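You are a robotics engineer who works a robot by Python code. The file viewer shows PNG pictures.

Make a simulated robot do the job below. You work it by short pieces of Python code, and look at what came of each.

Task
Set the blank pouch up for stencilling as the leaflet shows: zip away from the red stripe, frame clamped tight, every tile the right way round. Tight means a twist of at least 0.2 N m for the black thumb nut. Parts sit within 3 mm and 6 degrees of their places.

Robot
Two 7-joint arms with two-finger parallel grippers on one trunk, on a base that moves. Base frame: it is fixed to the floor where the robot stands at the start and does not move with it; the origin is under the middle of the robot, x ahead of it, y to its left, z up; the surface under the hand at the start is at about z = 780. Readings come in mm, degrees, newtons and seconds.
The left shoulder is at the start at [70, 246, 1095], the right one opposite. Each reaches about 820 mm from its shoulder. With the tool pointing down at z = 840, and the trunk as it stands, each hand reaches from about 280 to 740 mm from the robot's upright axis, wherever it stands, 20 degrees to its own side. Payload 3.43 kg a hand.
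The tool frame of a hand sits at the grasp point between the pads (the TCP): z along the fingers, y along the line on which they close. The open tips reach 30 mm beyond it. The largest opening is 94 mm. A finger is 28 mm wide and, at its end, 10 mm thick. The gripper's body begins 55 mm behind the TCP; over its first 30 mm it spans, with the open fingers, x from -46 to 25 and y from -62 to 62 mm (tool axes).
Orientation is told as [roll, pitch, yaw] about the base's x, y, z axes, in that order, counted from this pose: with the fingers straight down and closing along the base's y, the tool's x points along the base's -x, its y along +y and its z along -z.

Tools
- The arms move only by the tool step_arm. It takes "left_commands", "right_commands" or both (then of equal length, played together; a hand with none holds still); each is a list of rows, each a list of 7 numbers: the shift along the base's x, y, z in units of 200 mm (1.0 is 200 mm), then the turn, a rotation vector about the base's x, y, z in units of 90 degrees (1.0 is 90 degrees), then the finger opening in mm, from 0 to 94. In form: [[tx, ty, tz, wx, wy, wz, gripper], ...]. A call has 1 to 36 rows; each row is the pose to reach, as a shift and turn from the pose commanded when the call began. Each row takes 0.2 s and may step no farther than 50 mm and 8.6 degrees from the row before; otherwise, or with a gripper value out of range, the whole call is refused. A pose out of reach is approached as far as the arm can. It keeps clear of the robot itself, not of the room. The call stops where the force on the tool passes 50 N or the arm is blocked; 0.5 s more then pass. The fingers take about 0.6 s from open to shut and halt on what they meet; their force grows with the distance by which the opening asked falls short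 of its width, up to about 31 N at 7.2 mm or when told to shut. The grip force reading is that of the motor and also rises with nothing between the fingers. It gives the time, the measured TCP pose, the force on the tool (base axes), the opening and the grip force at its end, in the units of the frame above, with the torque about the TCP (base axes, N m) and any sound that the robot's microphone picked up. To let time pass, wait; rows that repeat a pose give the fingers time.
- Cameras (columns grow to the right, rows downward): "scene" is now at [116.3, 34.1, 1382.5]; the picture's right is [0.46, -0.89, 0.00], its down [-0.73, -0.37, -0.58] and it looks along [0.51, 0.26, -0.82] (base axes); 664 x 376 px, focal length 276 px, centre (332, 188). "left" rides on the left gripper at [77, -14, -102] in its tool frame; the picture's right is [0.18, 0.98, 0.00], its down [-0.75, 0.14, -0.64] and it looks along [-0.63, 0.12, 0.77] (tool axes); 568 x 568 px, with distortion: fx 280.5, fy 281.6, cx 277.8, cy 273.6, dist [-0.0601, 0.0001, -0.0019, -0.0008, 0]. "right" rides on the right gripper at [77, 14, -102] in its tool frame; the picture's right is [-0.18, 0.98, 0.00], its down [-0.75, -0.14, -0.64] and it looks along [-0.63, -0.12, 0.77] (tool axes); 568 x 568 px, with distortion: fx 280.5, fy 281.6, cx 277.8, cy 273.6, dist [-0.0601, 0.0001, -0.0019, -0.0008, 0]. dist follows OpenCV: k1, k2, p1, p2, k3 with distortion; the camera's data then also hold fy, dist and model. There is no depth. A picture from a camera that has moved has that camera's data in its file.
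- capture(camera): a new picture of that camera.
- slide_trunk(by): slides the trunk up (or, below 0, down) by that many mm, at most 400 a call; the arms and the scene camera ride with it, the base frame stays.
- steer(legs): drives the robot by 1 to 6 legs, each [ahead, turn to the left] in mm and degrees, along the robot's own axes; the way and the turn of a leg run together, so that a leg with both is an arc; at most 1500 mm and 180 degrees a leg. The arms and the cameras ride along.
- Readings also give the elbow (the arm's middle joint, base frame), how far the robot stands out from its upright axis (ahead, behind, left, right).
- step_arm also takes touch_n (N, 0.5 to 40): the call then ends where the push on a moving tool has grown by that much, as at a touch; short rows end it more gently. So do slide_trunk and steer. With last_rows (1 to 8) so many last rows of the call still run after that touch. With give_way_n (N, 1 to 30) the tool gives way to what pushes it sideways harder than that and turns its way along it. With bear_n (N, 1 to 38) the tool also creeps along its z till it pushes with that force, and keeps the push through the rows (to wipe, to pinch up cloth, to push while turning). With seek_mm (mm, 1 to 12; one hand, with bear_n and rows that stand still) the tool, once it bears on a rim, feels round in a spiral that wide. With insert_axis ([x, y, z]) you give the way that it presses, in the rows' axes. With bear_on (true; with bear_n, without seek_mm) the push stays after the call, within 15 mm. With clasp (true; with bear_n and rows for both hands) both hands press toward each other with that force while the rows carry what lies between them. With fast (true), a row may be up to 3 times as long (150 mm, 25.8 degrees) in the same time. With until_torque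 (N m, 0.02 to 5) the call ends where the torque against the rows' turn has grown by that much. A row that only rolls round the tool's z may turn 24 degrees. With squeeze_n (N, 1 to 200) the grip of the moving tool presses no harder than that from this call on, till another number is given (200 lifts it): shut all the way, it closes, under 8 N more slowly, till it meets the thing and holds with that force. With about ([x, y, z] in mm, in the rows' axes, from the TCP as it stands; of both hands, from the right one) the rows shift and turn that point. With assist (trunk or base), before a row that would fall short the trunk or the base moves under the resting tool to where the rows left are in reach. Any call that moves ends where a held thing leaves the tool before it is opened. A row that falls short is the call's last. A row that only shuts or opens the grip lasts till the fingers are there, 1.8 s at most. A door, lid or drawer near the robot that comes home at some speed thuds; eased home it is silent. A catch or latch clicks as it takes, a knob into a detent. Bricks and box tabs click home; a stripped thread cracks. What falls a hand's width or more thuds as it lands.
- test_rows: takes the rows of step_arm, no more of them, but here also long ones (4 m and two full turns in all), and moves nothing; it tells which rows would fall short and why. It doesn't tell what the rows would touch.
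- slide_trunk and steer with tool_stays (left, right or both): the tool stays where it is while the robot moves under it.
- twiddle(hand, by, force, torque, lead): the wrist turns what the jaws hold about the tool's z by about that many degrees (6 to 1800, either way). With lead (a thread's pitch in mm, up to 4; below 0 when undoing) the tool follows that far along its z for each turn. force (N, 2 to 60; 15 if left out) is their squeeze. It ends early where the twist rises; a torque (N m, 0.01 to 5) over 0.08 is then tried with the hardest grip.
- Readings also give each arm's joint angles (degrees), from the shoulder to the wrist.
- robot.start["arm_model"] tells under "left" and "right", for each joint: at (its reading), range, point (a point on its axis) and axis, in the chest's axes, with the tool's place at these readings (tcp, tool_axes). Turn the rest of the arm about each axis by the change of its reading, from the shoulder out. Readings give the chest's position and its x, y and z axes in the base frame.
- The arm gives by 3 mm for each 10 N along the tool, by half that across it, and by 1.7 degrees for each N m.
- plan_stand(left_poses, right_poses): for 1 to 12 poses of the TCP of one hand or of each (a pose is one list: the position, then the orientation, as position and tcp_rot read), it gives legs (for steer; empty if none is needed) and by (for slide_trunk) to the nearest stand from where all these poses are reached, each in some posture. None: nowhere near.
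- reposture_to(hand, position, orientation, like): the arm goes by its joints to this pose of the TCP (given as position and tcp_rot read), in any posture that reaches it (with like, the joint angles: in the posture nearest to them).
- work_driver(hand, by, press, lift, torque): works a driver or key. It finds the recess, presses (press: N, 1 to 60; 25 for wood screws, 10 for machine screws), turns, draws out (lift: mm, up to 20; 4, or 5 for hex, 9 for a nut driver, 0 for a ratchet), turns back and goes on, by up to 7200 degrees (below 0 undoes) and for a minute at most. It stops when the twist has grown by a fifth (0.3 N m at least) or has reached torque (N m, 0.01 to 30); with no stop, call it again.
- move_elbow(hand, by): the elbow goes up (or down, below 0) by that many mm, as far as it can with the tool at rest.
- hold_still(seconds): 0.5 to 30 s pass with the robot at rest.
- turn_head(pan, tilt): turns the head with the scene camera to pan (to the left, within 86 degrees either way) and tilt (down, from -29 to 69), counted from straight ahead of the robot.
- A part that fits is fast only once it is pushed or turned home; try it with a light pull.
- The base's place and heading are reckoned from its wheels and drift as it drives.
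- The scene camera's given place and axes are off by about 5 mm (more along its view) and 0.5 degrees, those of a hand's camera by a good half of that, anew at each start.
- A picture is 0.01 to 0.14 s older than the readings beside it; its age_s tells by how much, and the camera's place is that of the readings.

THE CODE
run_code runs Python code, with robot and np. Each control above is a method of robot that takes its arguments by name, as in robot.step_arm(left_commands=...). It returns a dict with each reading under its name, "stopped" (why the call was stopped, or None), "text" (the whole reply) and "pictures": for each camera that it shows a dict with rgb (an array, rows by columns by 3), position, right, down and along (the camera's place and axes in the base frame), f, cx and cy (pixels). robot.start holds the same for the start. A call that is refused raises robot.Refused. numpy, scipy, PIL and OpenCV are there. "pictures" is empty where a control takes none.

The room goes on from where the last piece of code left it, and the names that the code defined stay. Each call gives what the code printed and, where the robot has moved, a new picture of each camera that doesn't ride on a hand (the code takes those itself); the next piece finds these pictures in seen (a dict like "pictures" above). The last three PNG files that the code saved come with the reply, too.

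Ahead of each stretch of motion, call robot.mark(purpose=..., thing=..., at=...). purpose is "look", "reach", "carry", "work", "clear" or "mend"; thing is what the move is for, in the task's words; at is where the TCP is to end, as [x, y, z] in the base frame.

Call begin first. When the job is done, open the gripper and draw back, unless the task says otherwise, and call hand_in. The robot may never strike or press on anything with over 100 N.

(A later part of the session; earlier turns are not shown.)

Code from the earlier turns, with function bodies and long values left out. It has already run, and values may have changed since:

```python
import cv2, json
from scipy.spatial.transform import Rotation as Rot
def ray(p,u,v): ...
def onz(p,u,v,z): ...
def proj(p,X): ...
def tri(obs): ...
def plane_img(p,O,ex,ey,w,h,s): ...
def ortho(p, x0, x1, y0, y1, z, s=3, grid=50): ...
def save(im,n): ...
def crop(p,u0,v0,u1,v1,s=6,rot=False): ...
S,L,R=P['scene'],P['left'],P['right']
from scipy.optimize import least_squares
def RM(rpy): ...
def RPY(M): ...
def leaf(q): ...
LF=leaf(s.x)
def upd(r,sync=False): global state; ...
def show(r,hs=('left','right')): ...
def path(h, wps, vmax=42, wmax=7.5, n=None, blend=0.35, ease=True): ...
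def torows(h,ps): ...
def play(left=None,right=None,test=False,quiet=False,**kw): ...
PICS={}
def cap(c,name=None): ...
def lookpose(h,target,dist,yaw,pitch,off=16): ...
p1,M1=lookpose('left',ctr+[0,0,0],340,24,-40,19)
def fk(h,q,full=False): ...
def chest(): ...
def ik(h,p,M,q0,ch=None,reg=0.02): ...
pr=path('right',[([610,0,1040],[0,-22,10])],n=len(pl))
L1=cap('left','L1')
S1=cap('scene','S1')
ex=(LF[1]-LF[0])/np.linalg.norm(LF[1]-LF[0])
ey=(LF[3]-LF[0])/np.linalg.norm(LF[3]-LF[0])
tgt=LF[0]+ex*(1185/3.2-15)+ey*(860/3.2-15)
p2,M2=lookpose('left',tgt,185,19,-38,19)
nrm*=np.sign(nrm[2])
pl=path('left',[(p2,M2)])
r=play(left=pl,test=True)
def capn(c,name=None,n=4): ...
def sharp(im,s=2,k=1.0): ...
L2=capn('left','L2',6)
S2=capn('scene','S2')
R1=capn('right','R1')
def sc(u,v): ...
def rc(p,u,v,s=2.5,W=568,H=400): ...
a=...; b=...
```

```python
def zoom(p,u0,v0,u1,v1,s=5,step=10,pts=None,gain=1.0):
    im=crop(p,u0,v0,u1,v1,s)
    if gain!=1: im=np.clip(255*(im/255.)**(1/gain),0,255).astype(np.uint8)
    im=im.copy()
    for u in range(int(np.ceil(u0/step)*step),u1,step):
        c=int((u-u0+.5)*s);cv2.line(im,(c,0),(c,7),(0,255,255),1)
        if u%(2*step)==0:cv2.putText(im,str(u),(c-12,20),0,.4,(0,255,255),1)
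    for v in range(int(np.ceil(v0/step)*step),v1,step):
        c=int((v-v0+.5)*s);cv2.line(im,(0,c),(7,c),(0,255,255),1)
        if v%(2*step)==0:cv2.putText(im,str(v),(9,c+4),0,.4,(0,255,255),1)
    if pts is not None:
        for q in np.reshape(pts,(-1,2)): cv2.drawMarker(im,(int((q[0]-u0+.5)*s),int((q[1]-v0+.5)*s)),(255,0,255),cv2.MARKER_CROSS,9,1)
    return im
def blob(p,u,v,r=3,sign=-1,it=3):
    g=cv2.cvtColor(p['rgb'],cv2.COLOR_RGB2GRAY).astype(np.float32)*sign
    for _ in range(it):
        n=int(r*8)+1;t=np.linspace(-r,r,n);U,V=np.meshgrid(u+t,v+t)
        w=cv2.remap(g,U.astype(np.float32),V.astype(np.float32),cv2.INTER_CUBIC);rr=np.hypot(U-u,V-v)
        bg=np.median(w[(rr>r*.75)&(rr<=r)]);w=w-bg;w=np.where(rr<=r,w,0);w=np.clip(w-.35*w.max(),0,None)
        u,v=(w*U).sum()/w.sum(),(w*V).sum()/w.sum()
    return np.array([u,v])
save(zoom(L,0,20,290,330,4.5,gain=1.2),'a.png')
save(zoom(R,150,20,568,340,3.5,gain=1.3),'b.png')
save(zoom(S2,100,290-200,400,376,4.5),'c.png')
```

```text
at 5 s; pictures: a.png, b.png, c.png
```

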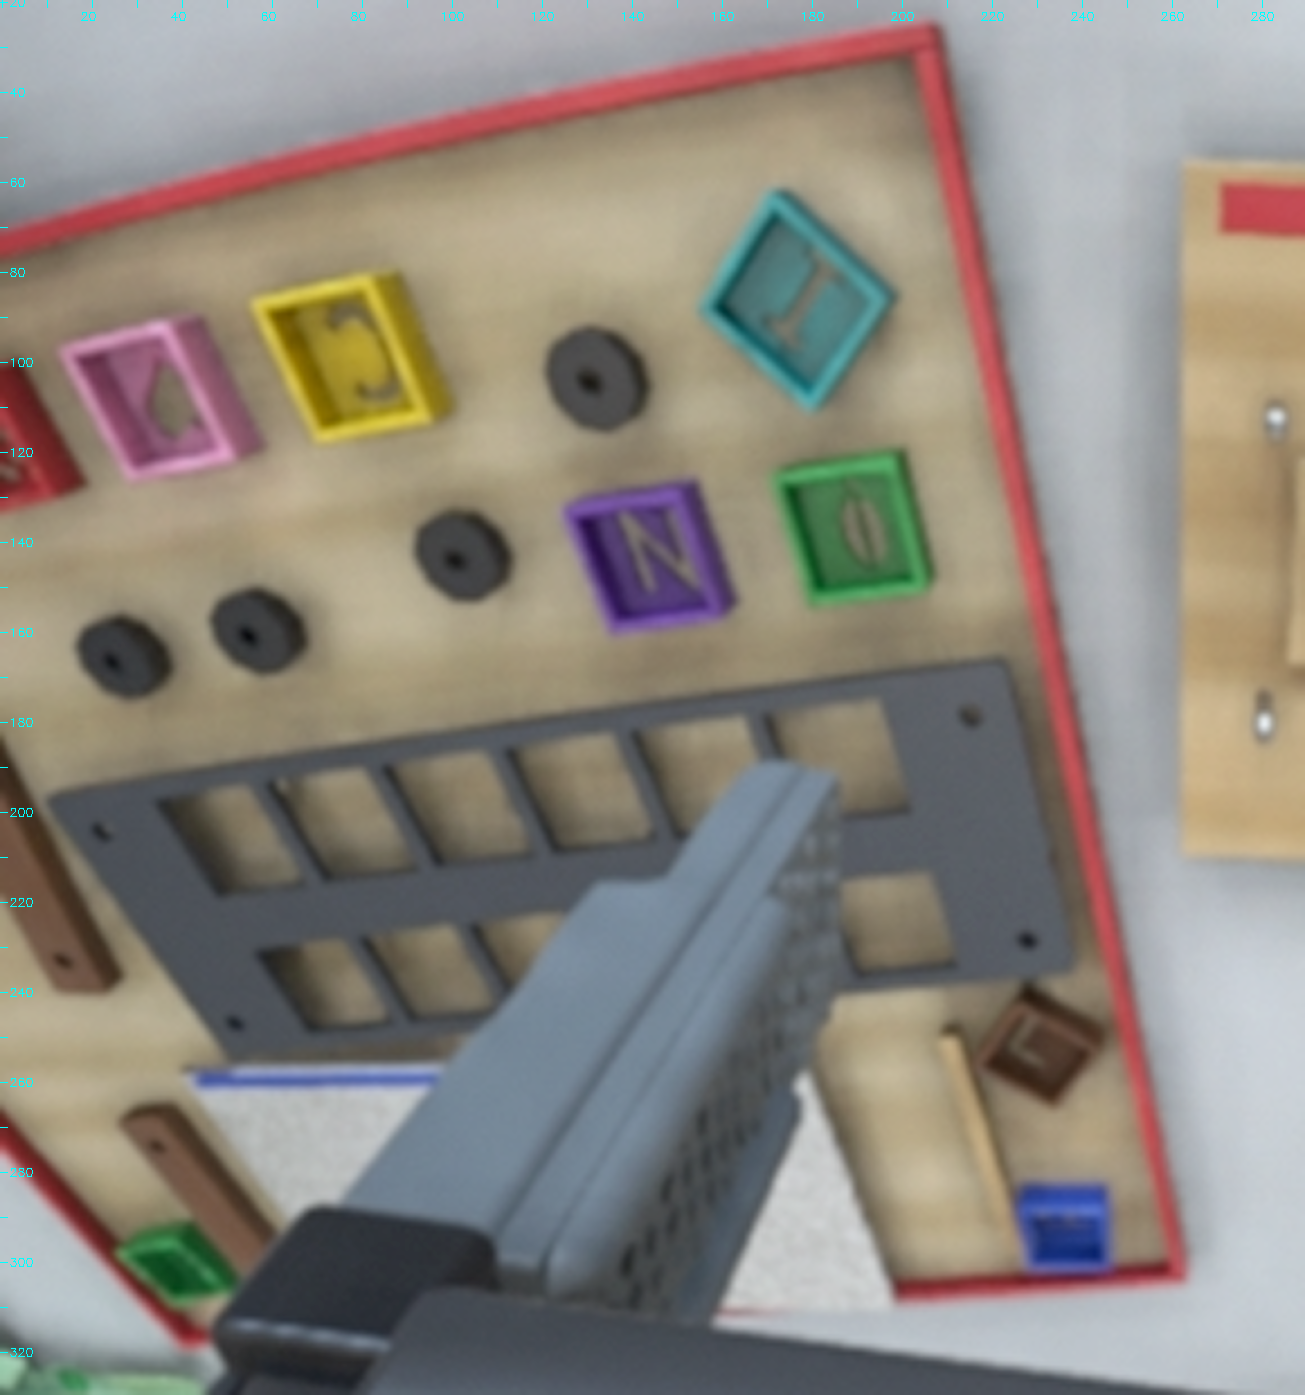

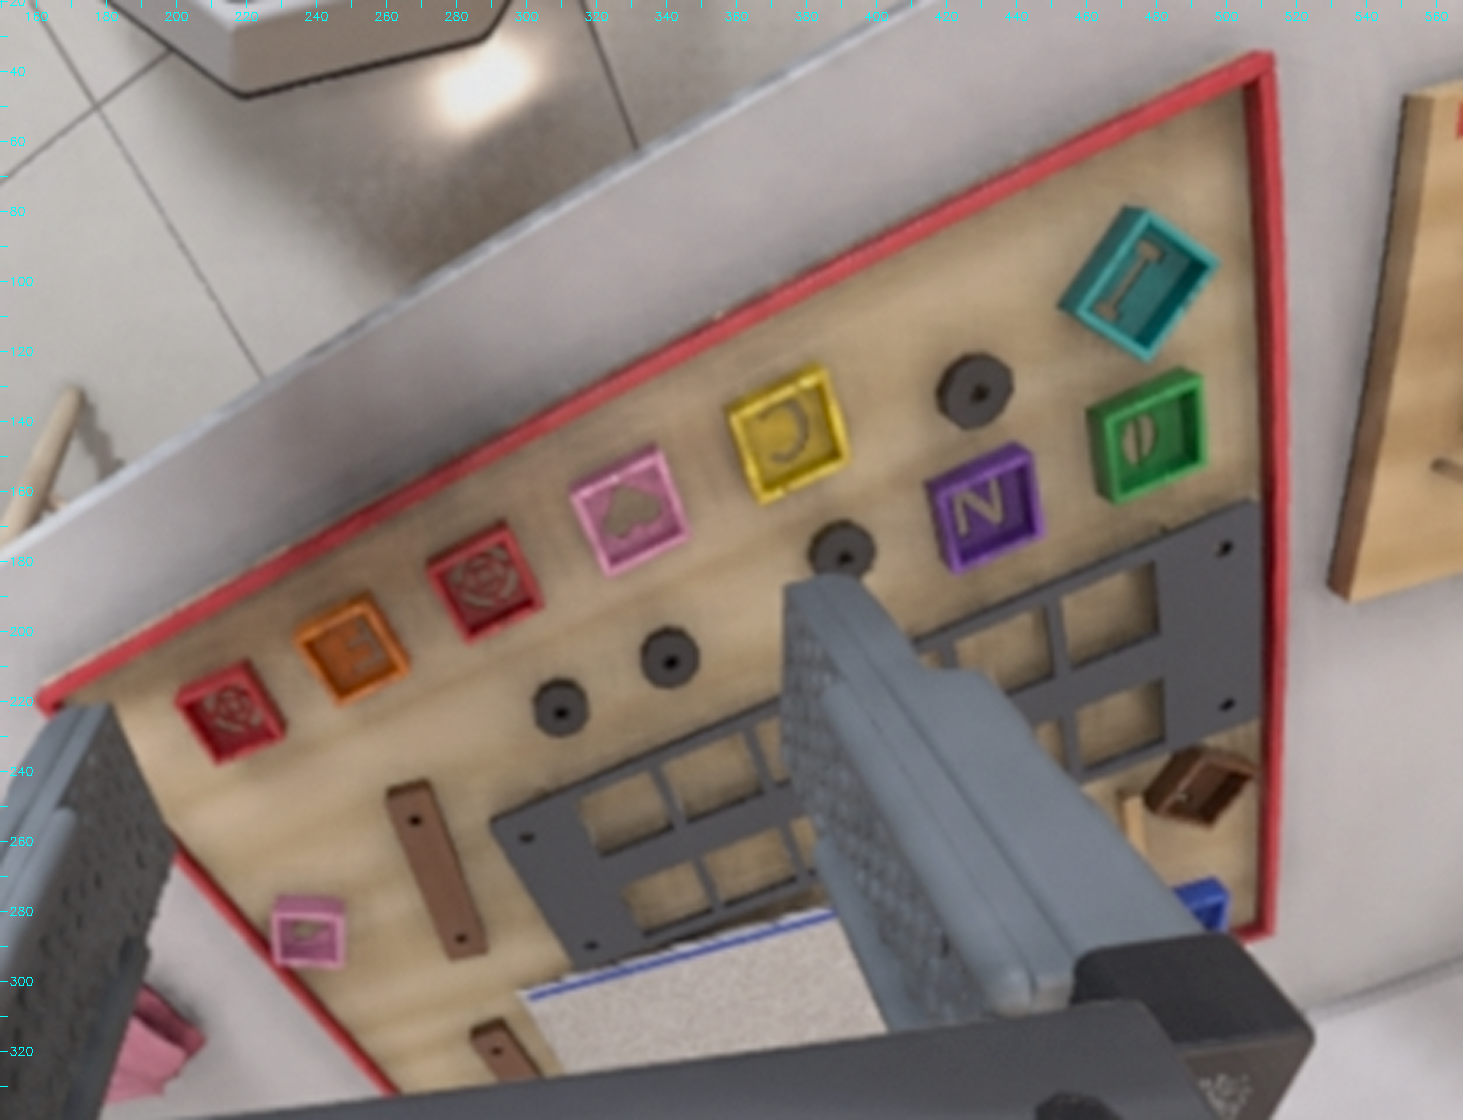

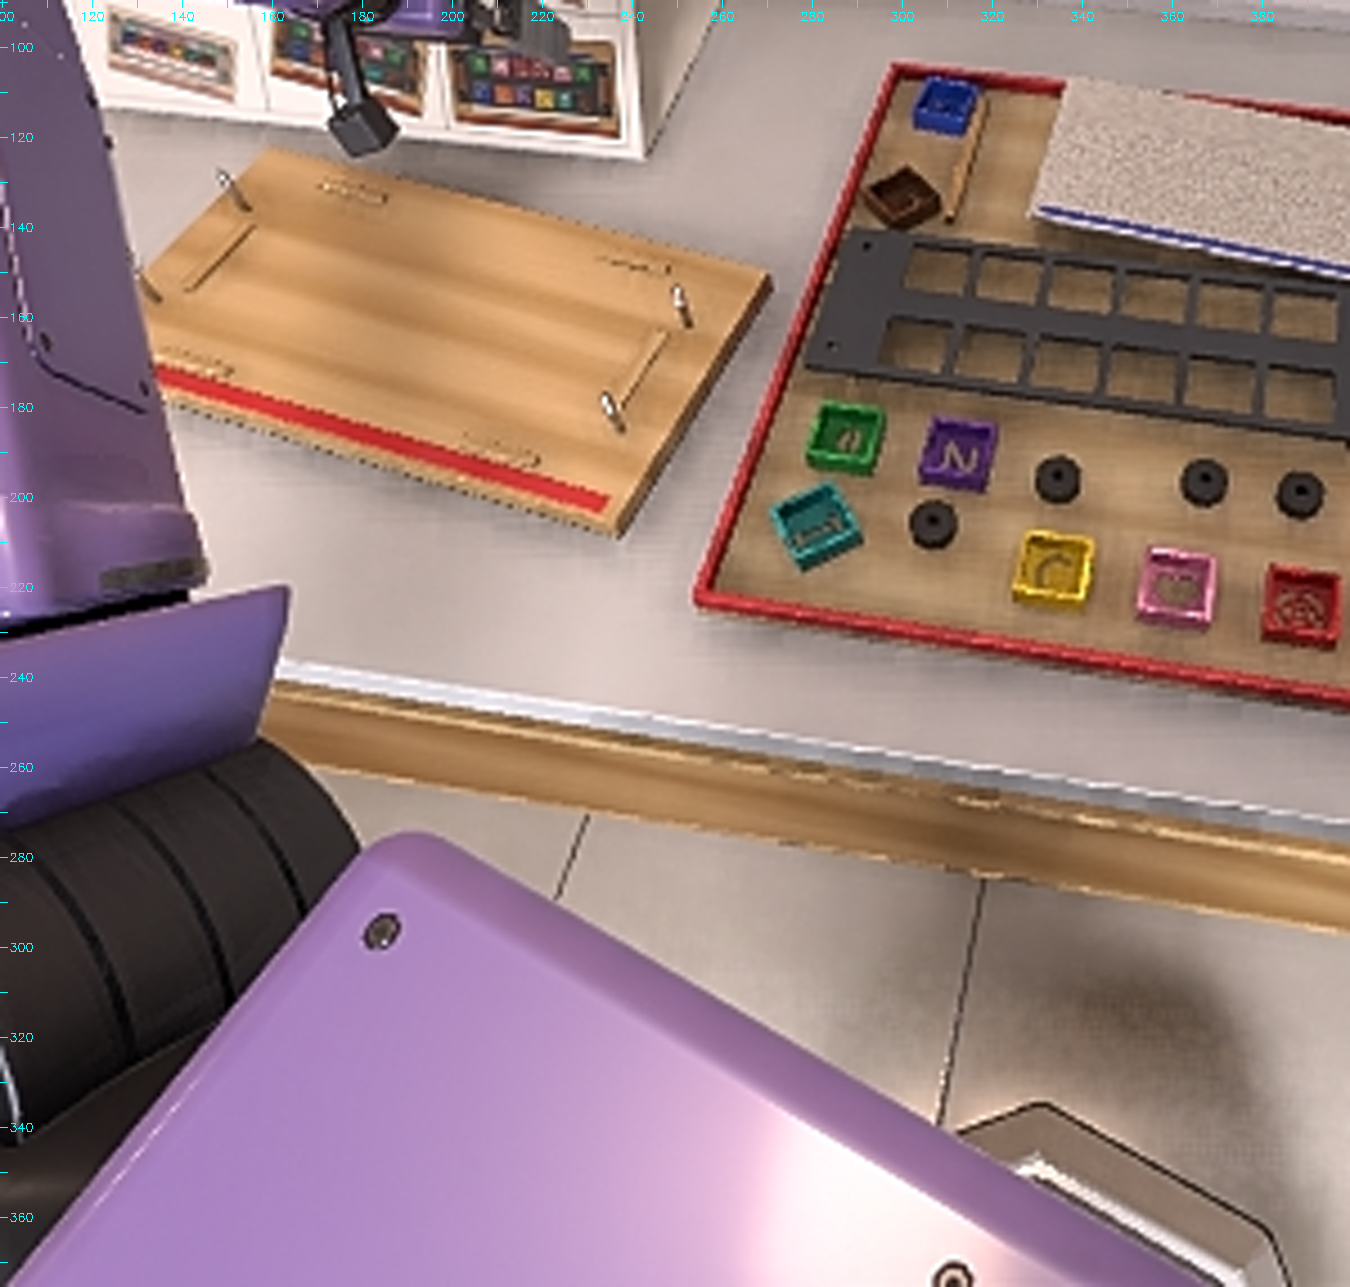

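```python
def zz(u0,v0,s): return lambda a,b:(u0+(a+.5)/s-.5,v0+(b+.5)/s-.5)
zl=zz(0,20,4.5);zr=zz(150,20,3.5);zs=zz(230,60,5);zs2=zz(100,90,4.5);zs3=zz(280,95,7.5)
r1=lambda a,b:rc(None,a,b)[1:]
OBS={}
def ob(pt,pic,uv,r=None,sign=-1,sig=None):
    uv=blob(PICS[pic],*uv,r=r,sign=sign) if r else np.array(uv,float)
    OBS.setdefault(pt,{})[pic]=(uv,sig or (0.3 if r else 0.6))
for n,l,r_,s_,q in[('n1',(589,381),(979,392),(388,728),None),('n2',(454,559),(844,556),(526,678),None),('n3',(247,636),(671,661),(690,680),None),('n4',(112,661),(561,712),(796,695),None),
 ('fNL',(970,716),(1224,548),(274,533),None),('fFL',(1028,940),(1227,705),(314,423),None),('fNR',(100,831),(527,837),(885,614),None),('fFR',(235,1023),(591,945),(888,494),(587,783)),
 ('b1n',None,(415,820),(977,685),None),('b1f',(63,961),(461,938),(1003,562),(759,819)),('b2n',(157,1146),(496,1051),(1041,441),(742,615)),('b2f',None,None,(1034,342),(699,506))]:
    if l: ob(n,'L0',zl(*l),3.5)
    if r_: ob(n,'R0',zr(*r_),3)
    ob(n,'S2',zs(*s_),2.2)
    if q: ob(n,'R1',r1(*q),5)
ob('tNL','L0',zl(939,25));ob('tNL','R0',zr(1274,52));ob('tNL','S2',zs2(693,603))
ob('tFL','L0',zl(1187,1280));ob('tFL','R0',zr(1275,936));ob('tFL','S2',zs3(136,66))
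ob('tFR','L0',zl(186,1349));ob('tFR','S2',zs3(1375,204));ob('tFR','R1',r1(801,433))
ob('tNR','R0',zr(35,703));ob('tNR','S2',zs(1272,994))
ob('pNR','L0',zl(183,1069));ob('pNR','R0',zr(519,992));ob('pNR','S2',zs3(1102,463));ob('pNR','R1',r1(704,699))
ob('pNL','S2',zs3(364,320));ob('pNL','R1',r1(35,832))
ob('pFL','S2',zs3(428,92));ob('pFL','R1',r1(157,582));ob('pFL','L0',zl(895,1309))
ob('pFR','S2',zs3(1106,213));ob('pFR','R1',r1(653,502))
ob('stripN','L0',zl(949,1035));ob('stripN','S2',zs3(232,322));ob('stripN','R0',zr(1130,799))
ob('stripF','S2',zs3(286,125));ob('stripF','R1',r1(50,647))
ob('BNR','L0',zl(1185,160));ob('BNR','R0',zr(1425,94));ob('BNR','S2',zs2(615,528))
ob('BFR','L0',zl(1183,853));ob('BFR','R0',zr(1350,602));ob('BFR','S2',zs2(769,274))
ob('BFL','L0',(489.3,218.7));ob('BFL','S2',zs2(268,148))
ob('sNR','L0',zl(1276,417),3,1);ob('sNR','S2',zs2(607,400),None)
ob('sFR','L0',zl(1264,722),3,1);ob('sFR','S2',zs2(677,292),None)
ob('sFL','L0',(504.5,193.3));ob('sFL','S2',zs2(223,176))
ob('sNL','L0',(535,133));ob('sNL','S0',(129.5,151))
ob('lBR','L0',(338.7,248.3));ob('lBR','S2',zs2(644,159));ob('lBR','L2',r1(1078,853))
CAL={c:np.zeros(6) for c in 'SLR'}
def cor(p,c,d=None):
    d=CAL[c] if d is None else d
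    A=np.array([p['right'],p['down'],p['along']],float).T;U,_,Vt=np.linalg.svd(A);A=U@Vt
    q=dict(p);q['position']=np.array(p['position'])+A@d[:3];B=A@Rot.from_rotvec(d[3:],degrees=True).as_matrix()
    q['right'],q['down'],q['along']=B.T
    return q
def G(n): return cor(PICS[n],n[0])
PT={}
def bundle(verbose=True,extra=None):
    names=[n for n in OBS if len(OBS[n])>1]
    X0=[tri([(G(k),*v[0]) for k,v in OBS[n].items()])[0] for n in names]
    pics=sorted({k for n in names for k in OBS[n]})
    def f(x,det=False):
        cal={c:x[6*i:6*i+6] for i,c in enumerate('SLR')};X=dict(zip(names,x[18:].reshape(-1,3)))
        C={k:cor(PICS[k],k[0],cal[k[0]]) for k in pics};res=[];D={}
        for n in names:
            for k,(uv,sg) in OBS[n].items():
                e=proj(C[k],X[n])-uv;res.append(e/sg);D.setdefault(n,{})[k]=np.round(e,1).tolist()
        res+=[cal['S']/[4,4,7,.4,.4,.4],cal['L']/[2,2,3,.25,.25,.25],cal['R']/[2,2,3,.25,.25,.25]]
        if extra: res.append(np.array(extra(X)))
        return D if det else np.concatenate(res)
    s=least_squares(f,np.r_[CAL['S'],CAL['L'],CAL['R'],np.ravel(X0)],loss='soft_l1',f_scale=2)
    for i,c in enumerate('SLR'): CAL[c]=s.x[6*i:6*i+6].copy()
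    D=f(s.x,True);PT.update(zip(names,s.x[18:].reshape(-1,3)))
    print(CAL,'rms',np.sqrt(np.mean(s.fun**2)))
    if verbose:
        for n in names: print(n,PT[n],D[n])
def lev(X):
    o=[]
    for g in(['n1','n2','n3','n4'],['fNL','fFL','fNR','fFR'],['b1n','b1f','b2n','b2f'],['tNL','tFL','tFR','tNR'],['BNR','BFR','BFL'],['sNR','sFR','sFL','sNL']):
        z=np.array([X[k][2] for k in g]);o+=list((z-z.mean())/.3)
    return o
bundle(extra=lev)
```

```text
{'S': array([ 2.96, -0.48, -6.41, -0.29,  0.16,  0.33]), 'L': array([ 1.46, -1.33, -0.99,  0.09, -0.36, -0.61]), 'R': array([ 0.09,  1.87,  3.43, -0.02, -0.05, -0.12])} rms 0.5915985066489658
n1 [403.92 246.55 804.99] {'L0': [0.1, -0.1], 'R0': [-0.1, 0.1], 'S2': [-0.1, -0.0]}
n2 [461.25 198.41 804.95] {'L0': [-0.0, -0.1], 'R0': [0.0, 0.1], 'S2': [0.1, -0.0]}
n3 [496.67 123.98 804.94] {'L0': [-0.1, 0.0], 'R0': [-0.0, 0.1], 'S2': [-0.2, 0.1]}
n4 [513.06  72.93 804.98] {'L0': [0.0, 0.0], 'R0': [0.0, -0.0], 'S2': [0.0, 0.0]}
fNL [481.6  360.11 808.43] {'L0': [0.3, -0.3], 'R0': [0.0, 0.3], 'S2': [0.5, 0.2]}
fFL [561.25 384.41 808.27] {'L0': [-0.1, -0.0], 'R0': [0.2, 0.0], 'S2': [0.2, 0.0]}
fNR [578.46  47.94 808.37] {'L0': [0.0, 0.0], 'R0': [0.0, -0.1], 'S2': [0.1, 0.0]}
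fFR [658.38  73.1  808.28] {'L0': [-0.1, -0.0], 'R0': [0.1, 0.0], 'S2': [-0.0, -0.1], 'R1': [0.0, 0.0]}
b1n [562.38  -6.19 801.87] {'R0': [-0.0, -0.0], 'S2': [-0.0, -0.1]}
b1f [646.19   2.88 801.84] {'L0': [-0.0, 0.2], 'R0': [0.2, 0.1], 'S2': [-0.2, -0.0], 'R1': [-0.2, -0.1]}
b2n [742.43   7.59 801.91] {'L0': [0.0, -0.0], 'R0': [0.1, -0.1], 'S2': [0.0, -0.0], 'R1': [-0.1, 0.0]}
b2f [822.44  32.61 801.87] {'S2': [-0.0, -0.1], 'R1': [-0.0, -0.0]}
tNL [307.06 339.56 798.15] {'L0': [0.1, -0.2], 'R0': [-0.4, -0.0], 'S2': [-0.5, -1.2]}
tFL [735.41 471.32 798.21] {'L0': [0.5, 0.5], 'R0': [-0.6, -0.7], 'S2': [0.2, 0.1]}
tFR [893.26 -35.72 798.1 ] {'L0': [-0.5, -0.6], 'S2': [0.5, -0.2], 'R1': [0.7, 0.3]}
tNR [ 465.66 -168.47  798.13] {'R0': [-0.3, -0.3], 'S2': [-0.0, -0.6]}
pNR [703.75  26.82 792.45] {'L0': [0.0, 0.5], 'R0': [-0.3, 0.1], 'S2': [-0.1, 0.5], 'R1': [0.2, -0.1]}
pNL [629.63 304.02 812.78] {'S2': [-0.0, -0.3], 'R1': [-0.0, -0.1]}
pFL [764.13 340.04 813.14] {'S2': [0.7, -0.4], 'R1': [0.1, -0.1], 'L0': [0.2, -0.1]}
pFR [836.29  62.39 794.39] {'S2': [0.2, 1.0], 'R1': [0.2, 0.3]}
stripN [616.88 356.41 798.61] {'L0': [-0.1, 0.3], 'S2': [0.0, -0.0], 'R0': [-0.0, -0.4]}
stripF [732.76 395.26 796.29] {'S2': [-0.0, 0.0], 'R1': [0.0, 0.0]}
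BNR [324.58 403.87 795.89] {'L0': [-0.4, -0.1], 'R0': [0.7, 0.2], 'S2': [0.2, -0.0]}
BFR [522.33 436.14 796.06] {'L0': [0.7, 0.0], 'R0': [-1.0, -0.3], 'S2': [-0.0, -0.4]}
BFL [462.59 810.84 795.99] {'L0': [0.3, 0.0], 'S2': [0.6, 0.2]}
sNR [374.65 438.55 830.16] {'L0': [-0.0, 0.1], 'S2': [-0.5, 0.8]}
sFR [457.38 451.66 830.15] {'L0': [-0.0, 0.1], 'S2': [-0.4, 1.0]}
sFL [408.66 773.86 830.15] {'L0': [-0.2, 0.2], 'S2': [-0.4, 0.3]}
sNL [325.87 759.63 830.11] {'L0': [-0.4, -0.3], 'S0': [-0.8, -1.3]}
lBR [575.77 580.81 787.99] {'L0': [-0.5, -0.2], 'S2': [-0.5, 0.3], 'L2': [0.0, 0.1]}
at 5 s; pictures: none, as the robot has not moved
```

```python
Sg,Rg,Lg=G('S2'),G('R0'),G('L0')
print('base c1',tri([(Sg,*zs2(1043,1102)),(Rg,*zr(487,39))]))
print('base c2',tri([(Sg,*zs2(1268,1226)),(Rg,*zr(243,97))]))
print('base',onz(Rg,*zr(112,0),30),onz(Rg,*zr(513,0),30),onz(Sg,*zs2(958,1133),30))
E=[onz(Sg,*zs2(280,672),784),onz(Sg,*zs2(1345,830),784),onz(Sg,660,312,784),onz(Rg,*zr(925,0),784),onz(Rg,*zr(0,532),784)]
print(np.array(E))
th=np.radians(17);U=np.array([np.cos(th),np.sin(th),0]);Wd=np.array([-np.sin(th),np.cos(th),0])
print([(round(e@U),round(e@Wd)) for e in E])
for z in(0,100,200,400,600,700):
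    print(z,[(round(e@U),round(e@Wd)) for e in[onz(Sg,*zs2(305,760),z),onz(Sg,*zs2(1345,932),z),onz(Sg,421,308,z),onz(Sg,458,350,z)]])
save(zoom(S2,380,240,664,376,5),'a.png')
save(zoom(R,0,0,330,260,4),'b.png')
save(zoom(PICS['S1'],0,150,330,376,4),'c.png')
for t in[([[697,322,860],[ -68,0,15]]),]:
    pass
r=robot.plan_stand(left_poses=[[330,760,830,0,0,9],[410,775,830,0,0,9],[715,425,805,0,0,0],[500,-70,805,0,0,-70]]);print(r['text'])
r=robot.plan_stand(left_poses=[[330,760,830,0,0,9],[410,775,830,0,0,9],[715,425,805,0,0,0],[500,-70,805,0,0,-70],[820,-10,805,0,0,-70]]);print(r['text'])
```

```text
base c1 (array([247.75, 101.26, 160.04]), [0.1, 0.1])
base c2 (array([ 248.46, -106.33,  176.57]), [0.3, 0.3])
base [ 146.64 -227.01   30.  ] [219.03 134.16  30.  ] [201.38 169.52  30.  ]
[[ 178.56  513.37  784.  ]
 [ 351.49  -12.68  784.  ]
 [ 517.1  -510.89  784.  ]
 [ 279.51  224.23  784.  ]
 [ 391.73 -154.74  784.  ]]
[(321, 439), (332, -115), (345, -640), (333, 133), (329, -263)]
0 [(487, 929), (500, -262), (467, -368), (321, -524)]
100 [(460, 862), (473, -243), (442, -342), (306, -487)]
200 [(434, 795), (445, -225), (417, -315), (292, -449)]
400 [(381, 660), (390, -188), (367, -263), (262, -374)]
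600 [(328, 525), (335, -151), (316, -211), (233, -300)]
700 [(301, 458), (308, -132), (291, -185), (219, -262)]
legs: [[0.0, 26.6], [167.7, 0.0], [0.0, -26.6]]
by: 0.0
legs: [[0.0, 26.6], [167.7, 0.0], [0.0, -56.6]]
by: -100.0
at 5 s; pictures: scene, a.png, b.png, c.png
```

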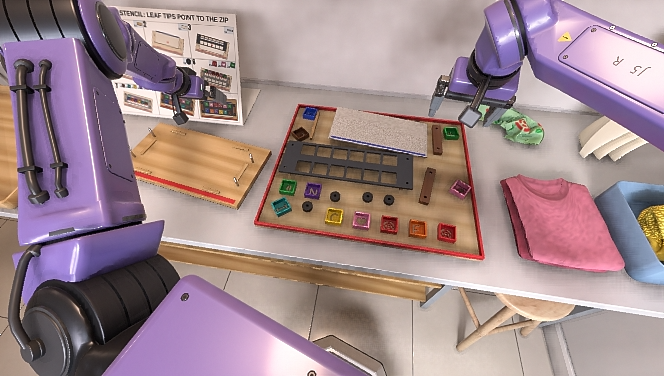

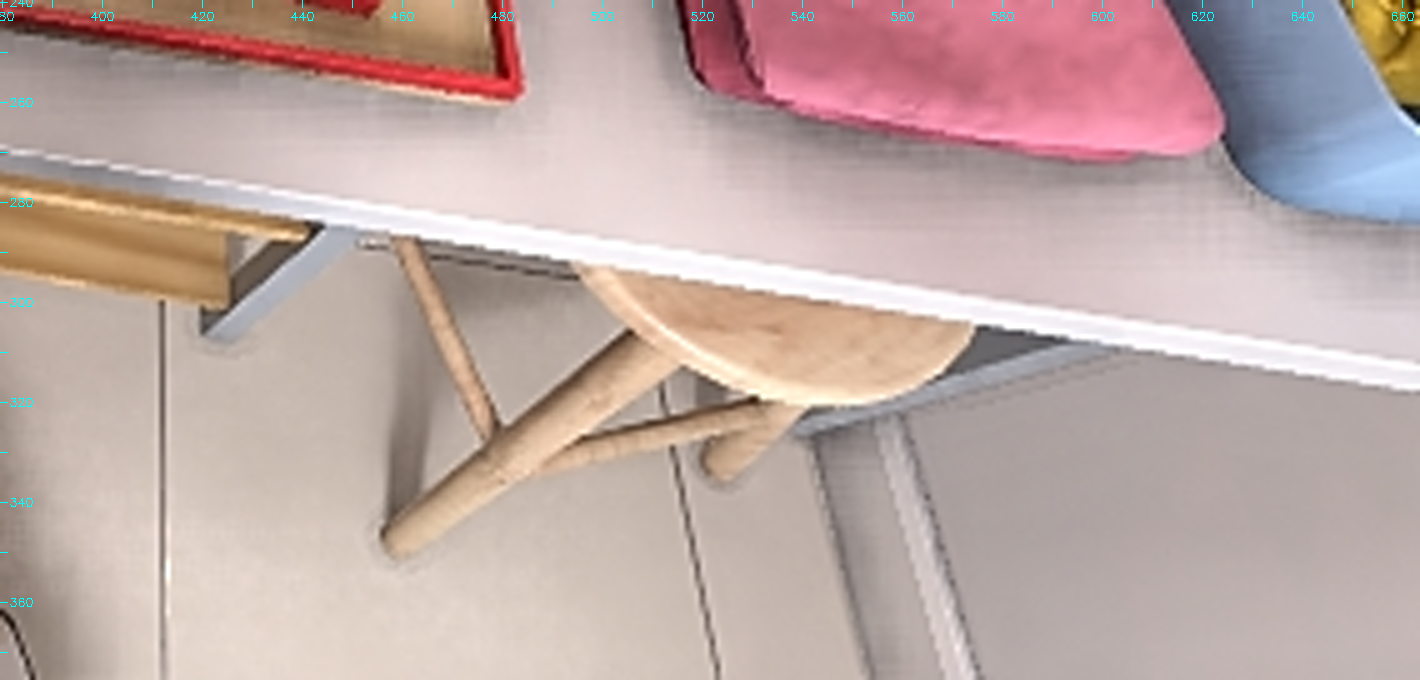

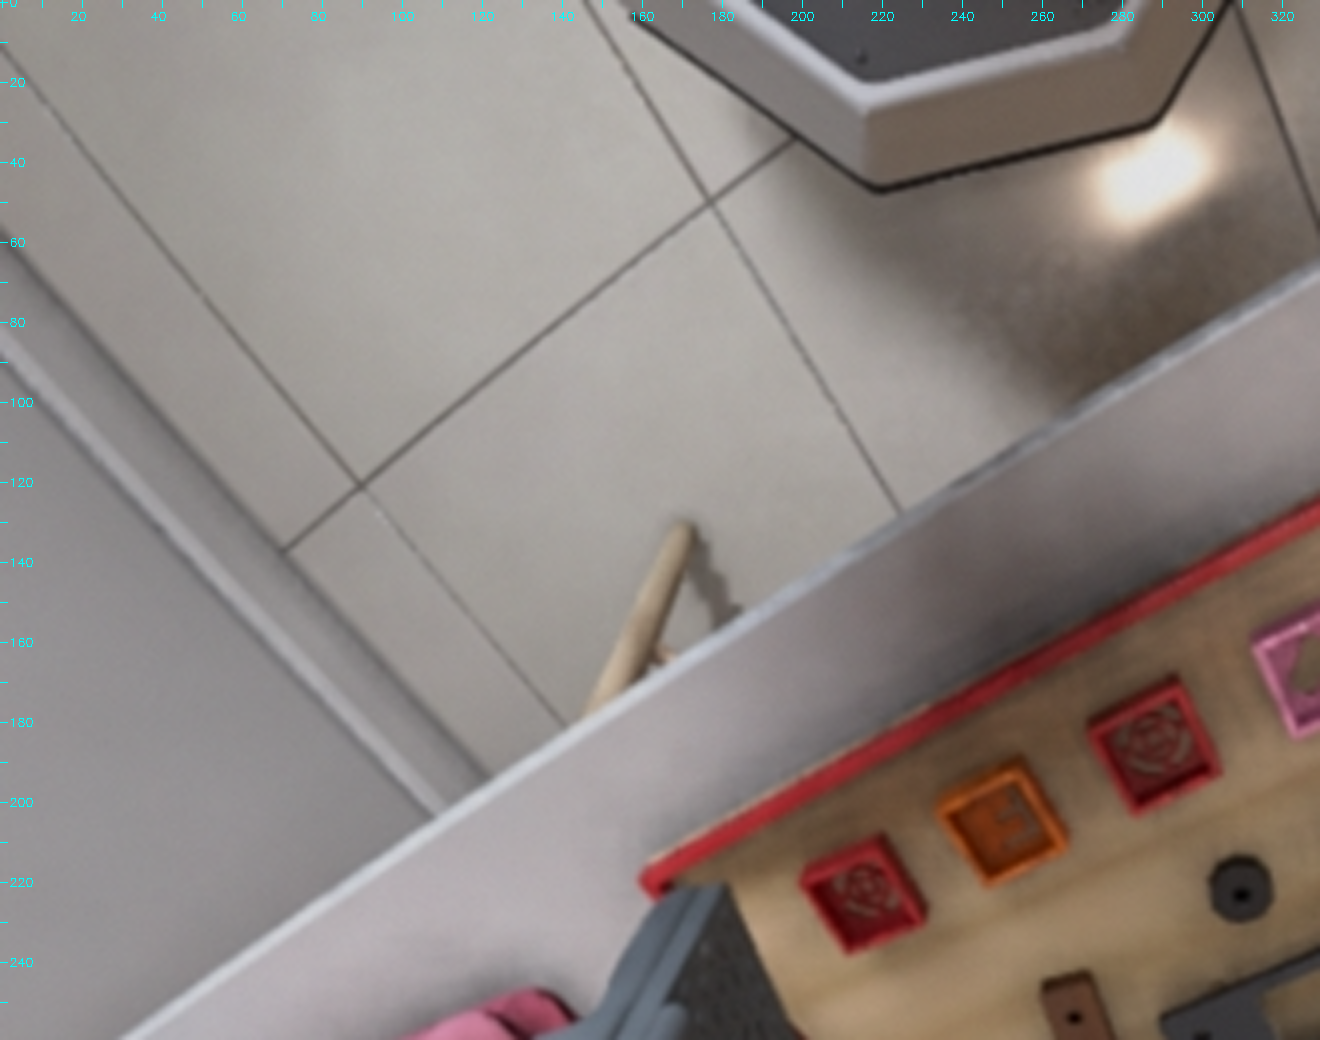

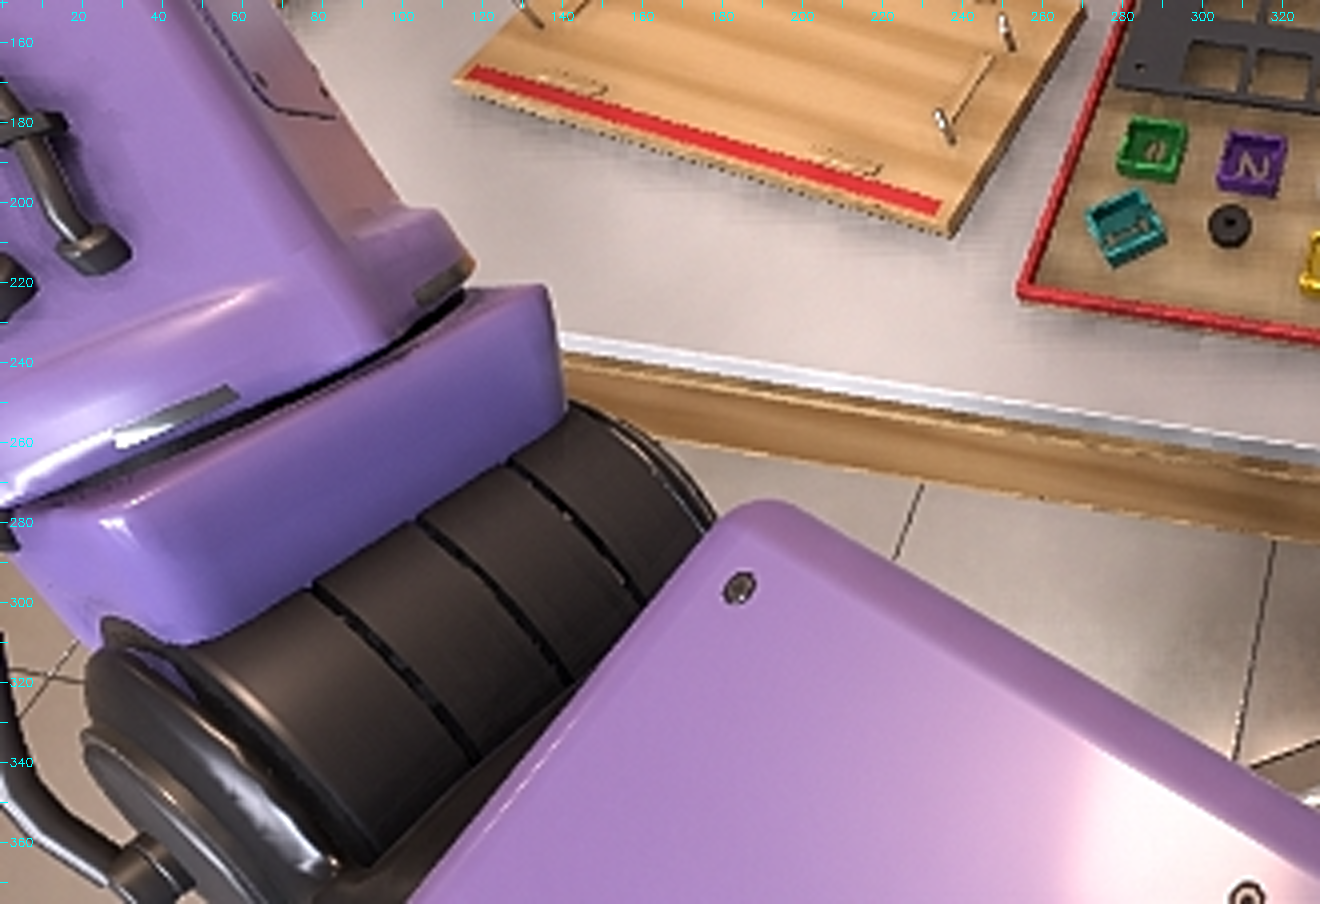

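```python
def TW(u,w,z=0): return U*u+Wd*w+np.array([0,0,z])
def UW(X): X=np.asarray(X);return np.array([X@U,X@Wd,X[2]])
def orthoF(p,O,yaw,a0,a1,b0,b1,z,s=3,grid=50,gain=1.0):
    # a along yaw (up in picture), b to the left
    t=np.radians(yaw);e1=np.array([np.cos(t),np.sin(t),0]);e2=np.array([-np.sin(t),np.cos(t),0])
    im=plane_img(p,np.array([O[0],O[1],z])+e1*a1+e2*b1,-e2,-e1,b1-b0,a1-a0,s).copy()
    if gain!=1: im=np.clip(255*(im/255.)**(1/gain),0,255).astype(np.uint8)
    if grid:
        for x in range(int(np.ceil(a0/grid)*grid),int(a1)+1,grid):
            r=int(round((a1-x)*s)); cv2.putText(im,str(x),(2,r+4),0,0.4,(0,0,255),1)
            for y in range(int(np.ceil(b0/grid)*grid),int(b1)+1,grid):
                cv2.drawMarker(im,(int(round((b1-y)*s)),r),(0,255,255),cv2.MARKER_CROSS,6,1)
        for y in range(int(np.ceil(b0/grid)*grid),int(b1)+1,grid):
            cv2.putText(im,str(y),(int(round((b1-y)*s))-12,12),0,0.4,(0,0,255),1)
    return im
save(orthoF(G('S2'),[0,0],17,380,860,-310,260,806,2.4,gain=1.3),'a.png')
save(orthoF(G('R1'),[0,0],17,520,860,-310,260,806,2.5,gain=1.3),'b.png')
save(orthoF(G('L0'),[0,0],17,380,860,-100,680,796,1.9,gain=1.0),'c.png')
```

```text
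at 5 s; pictures: a.png, b.png, c.png
```

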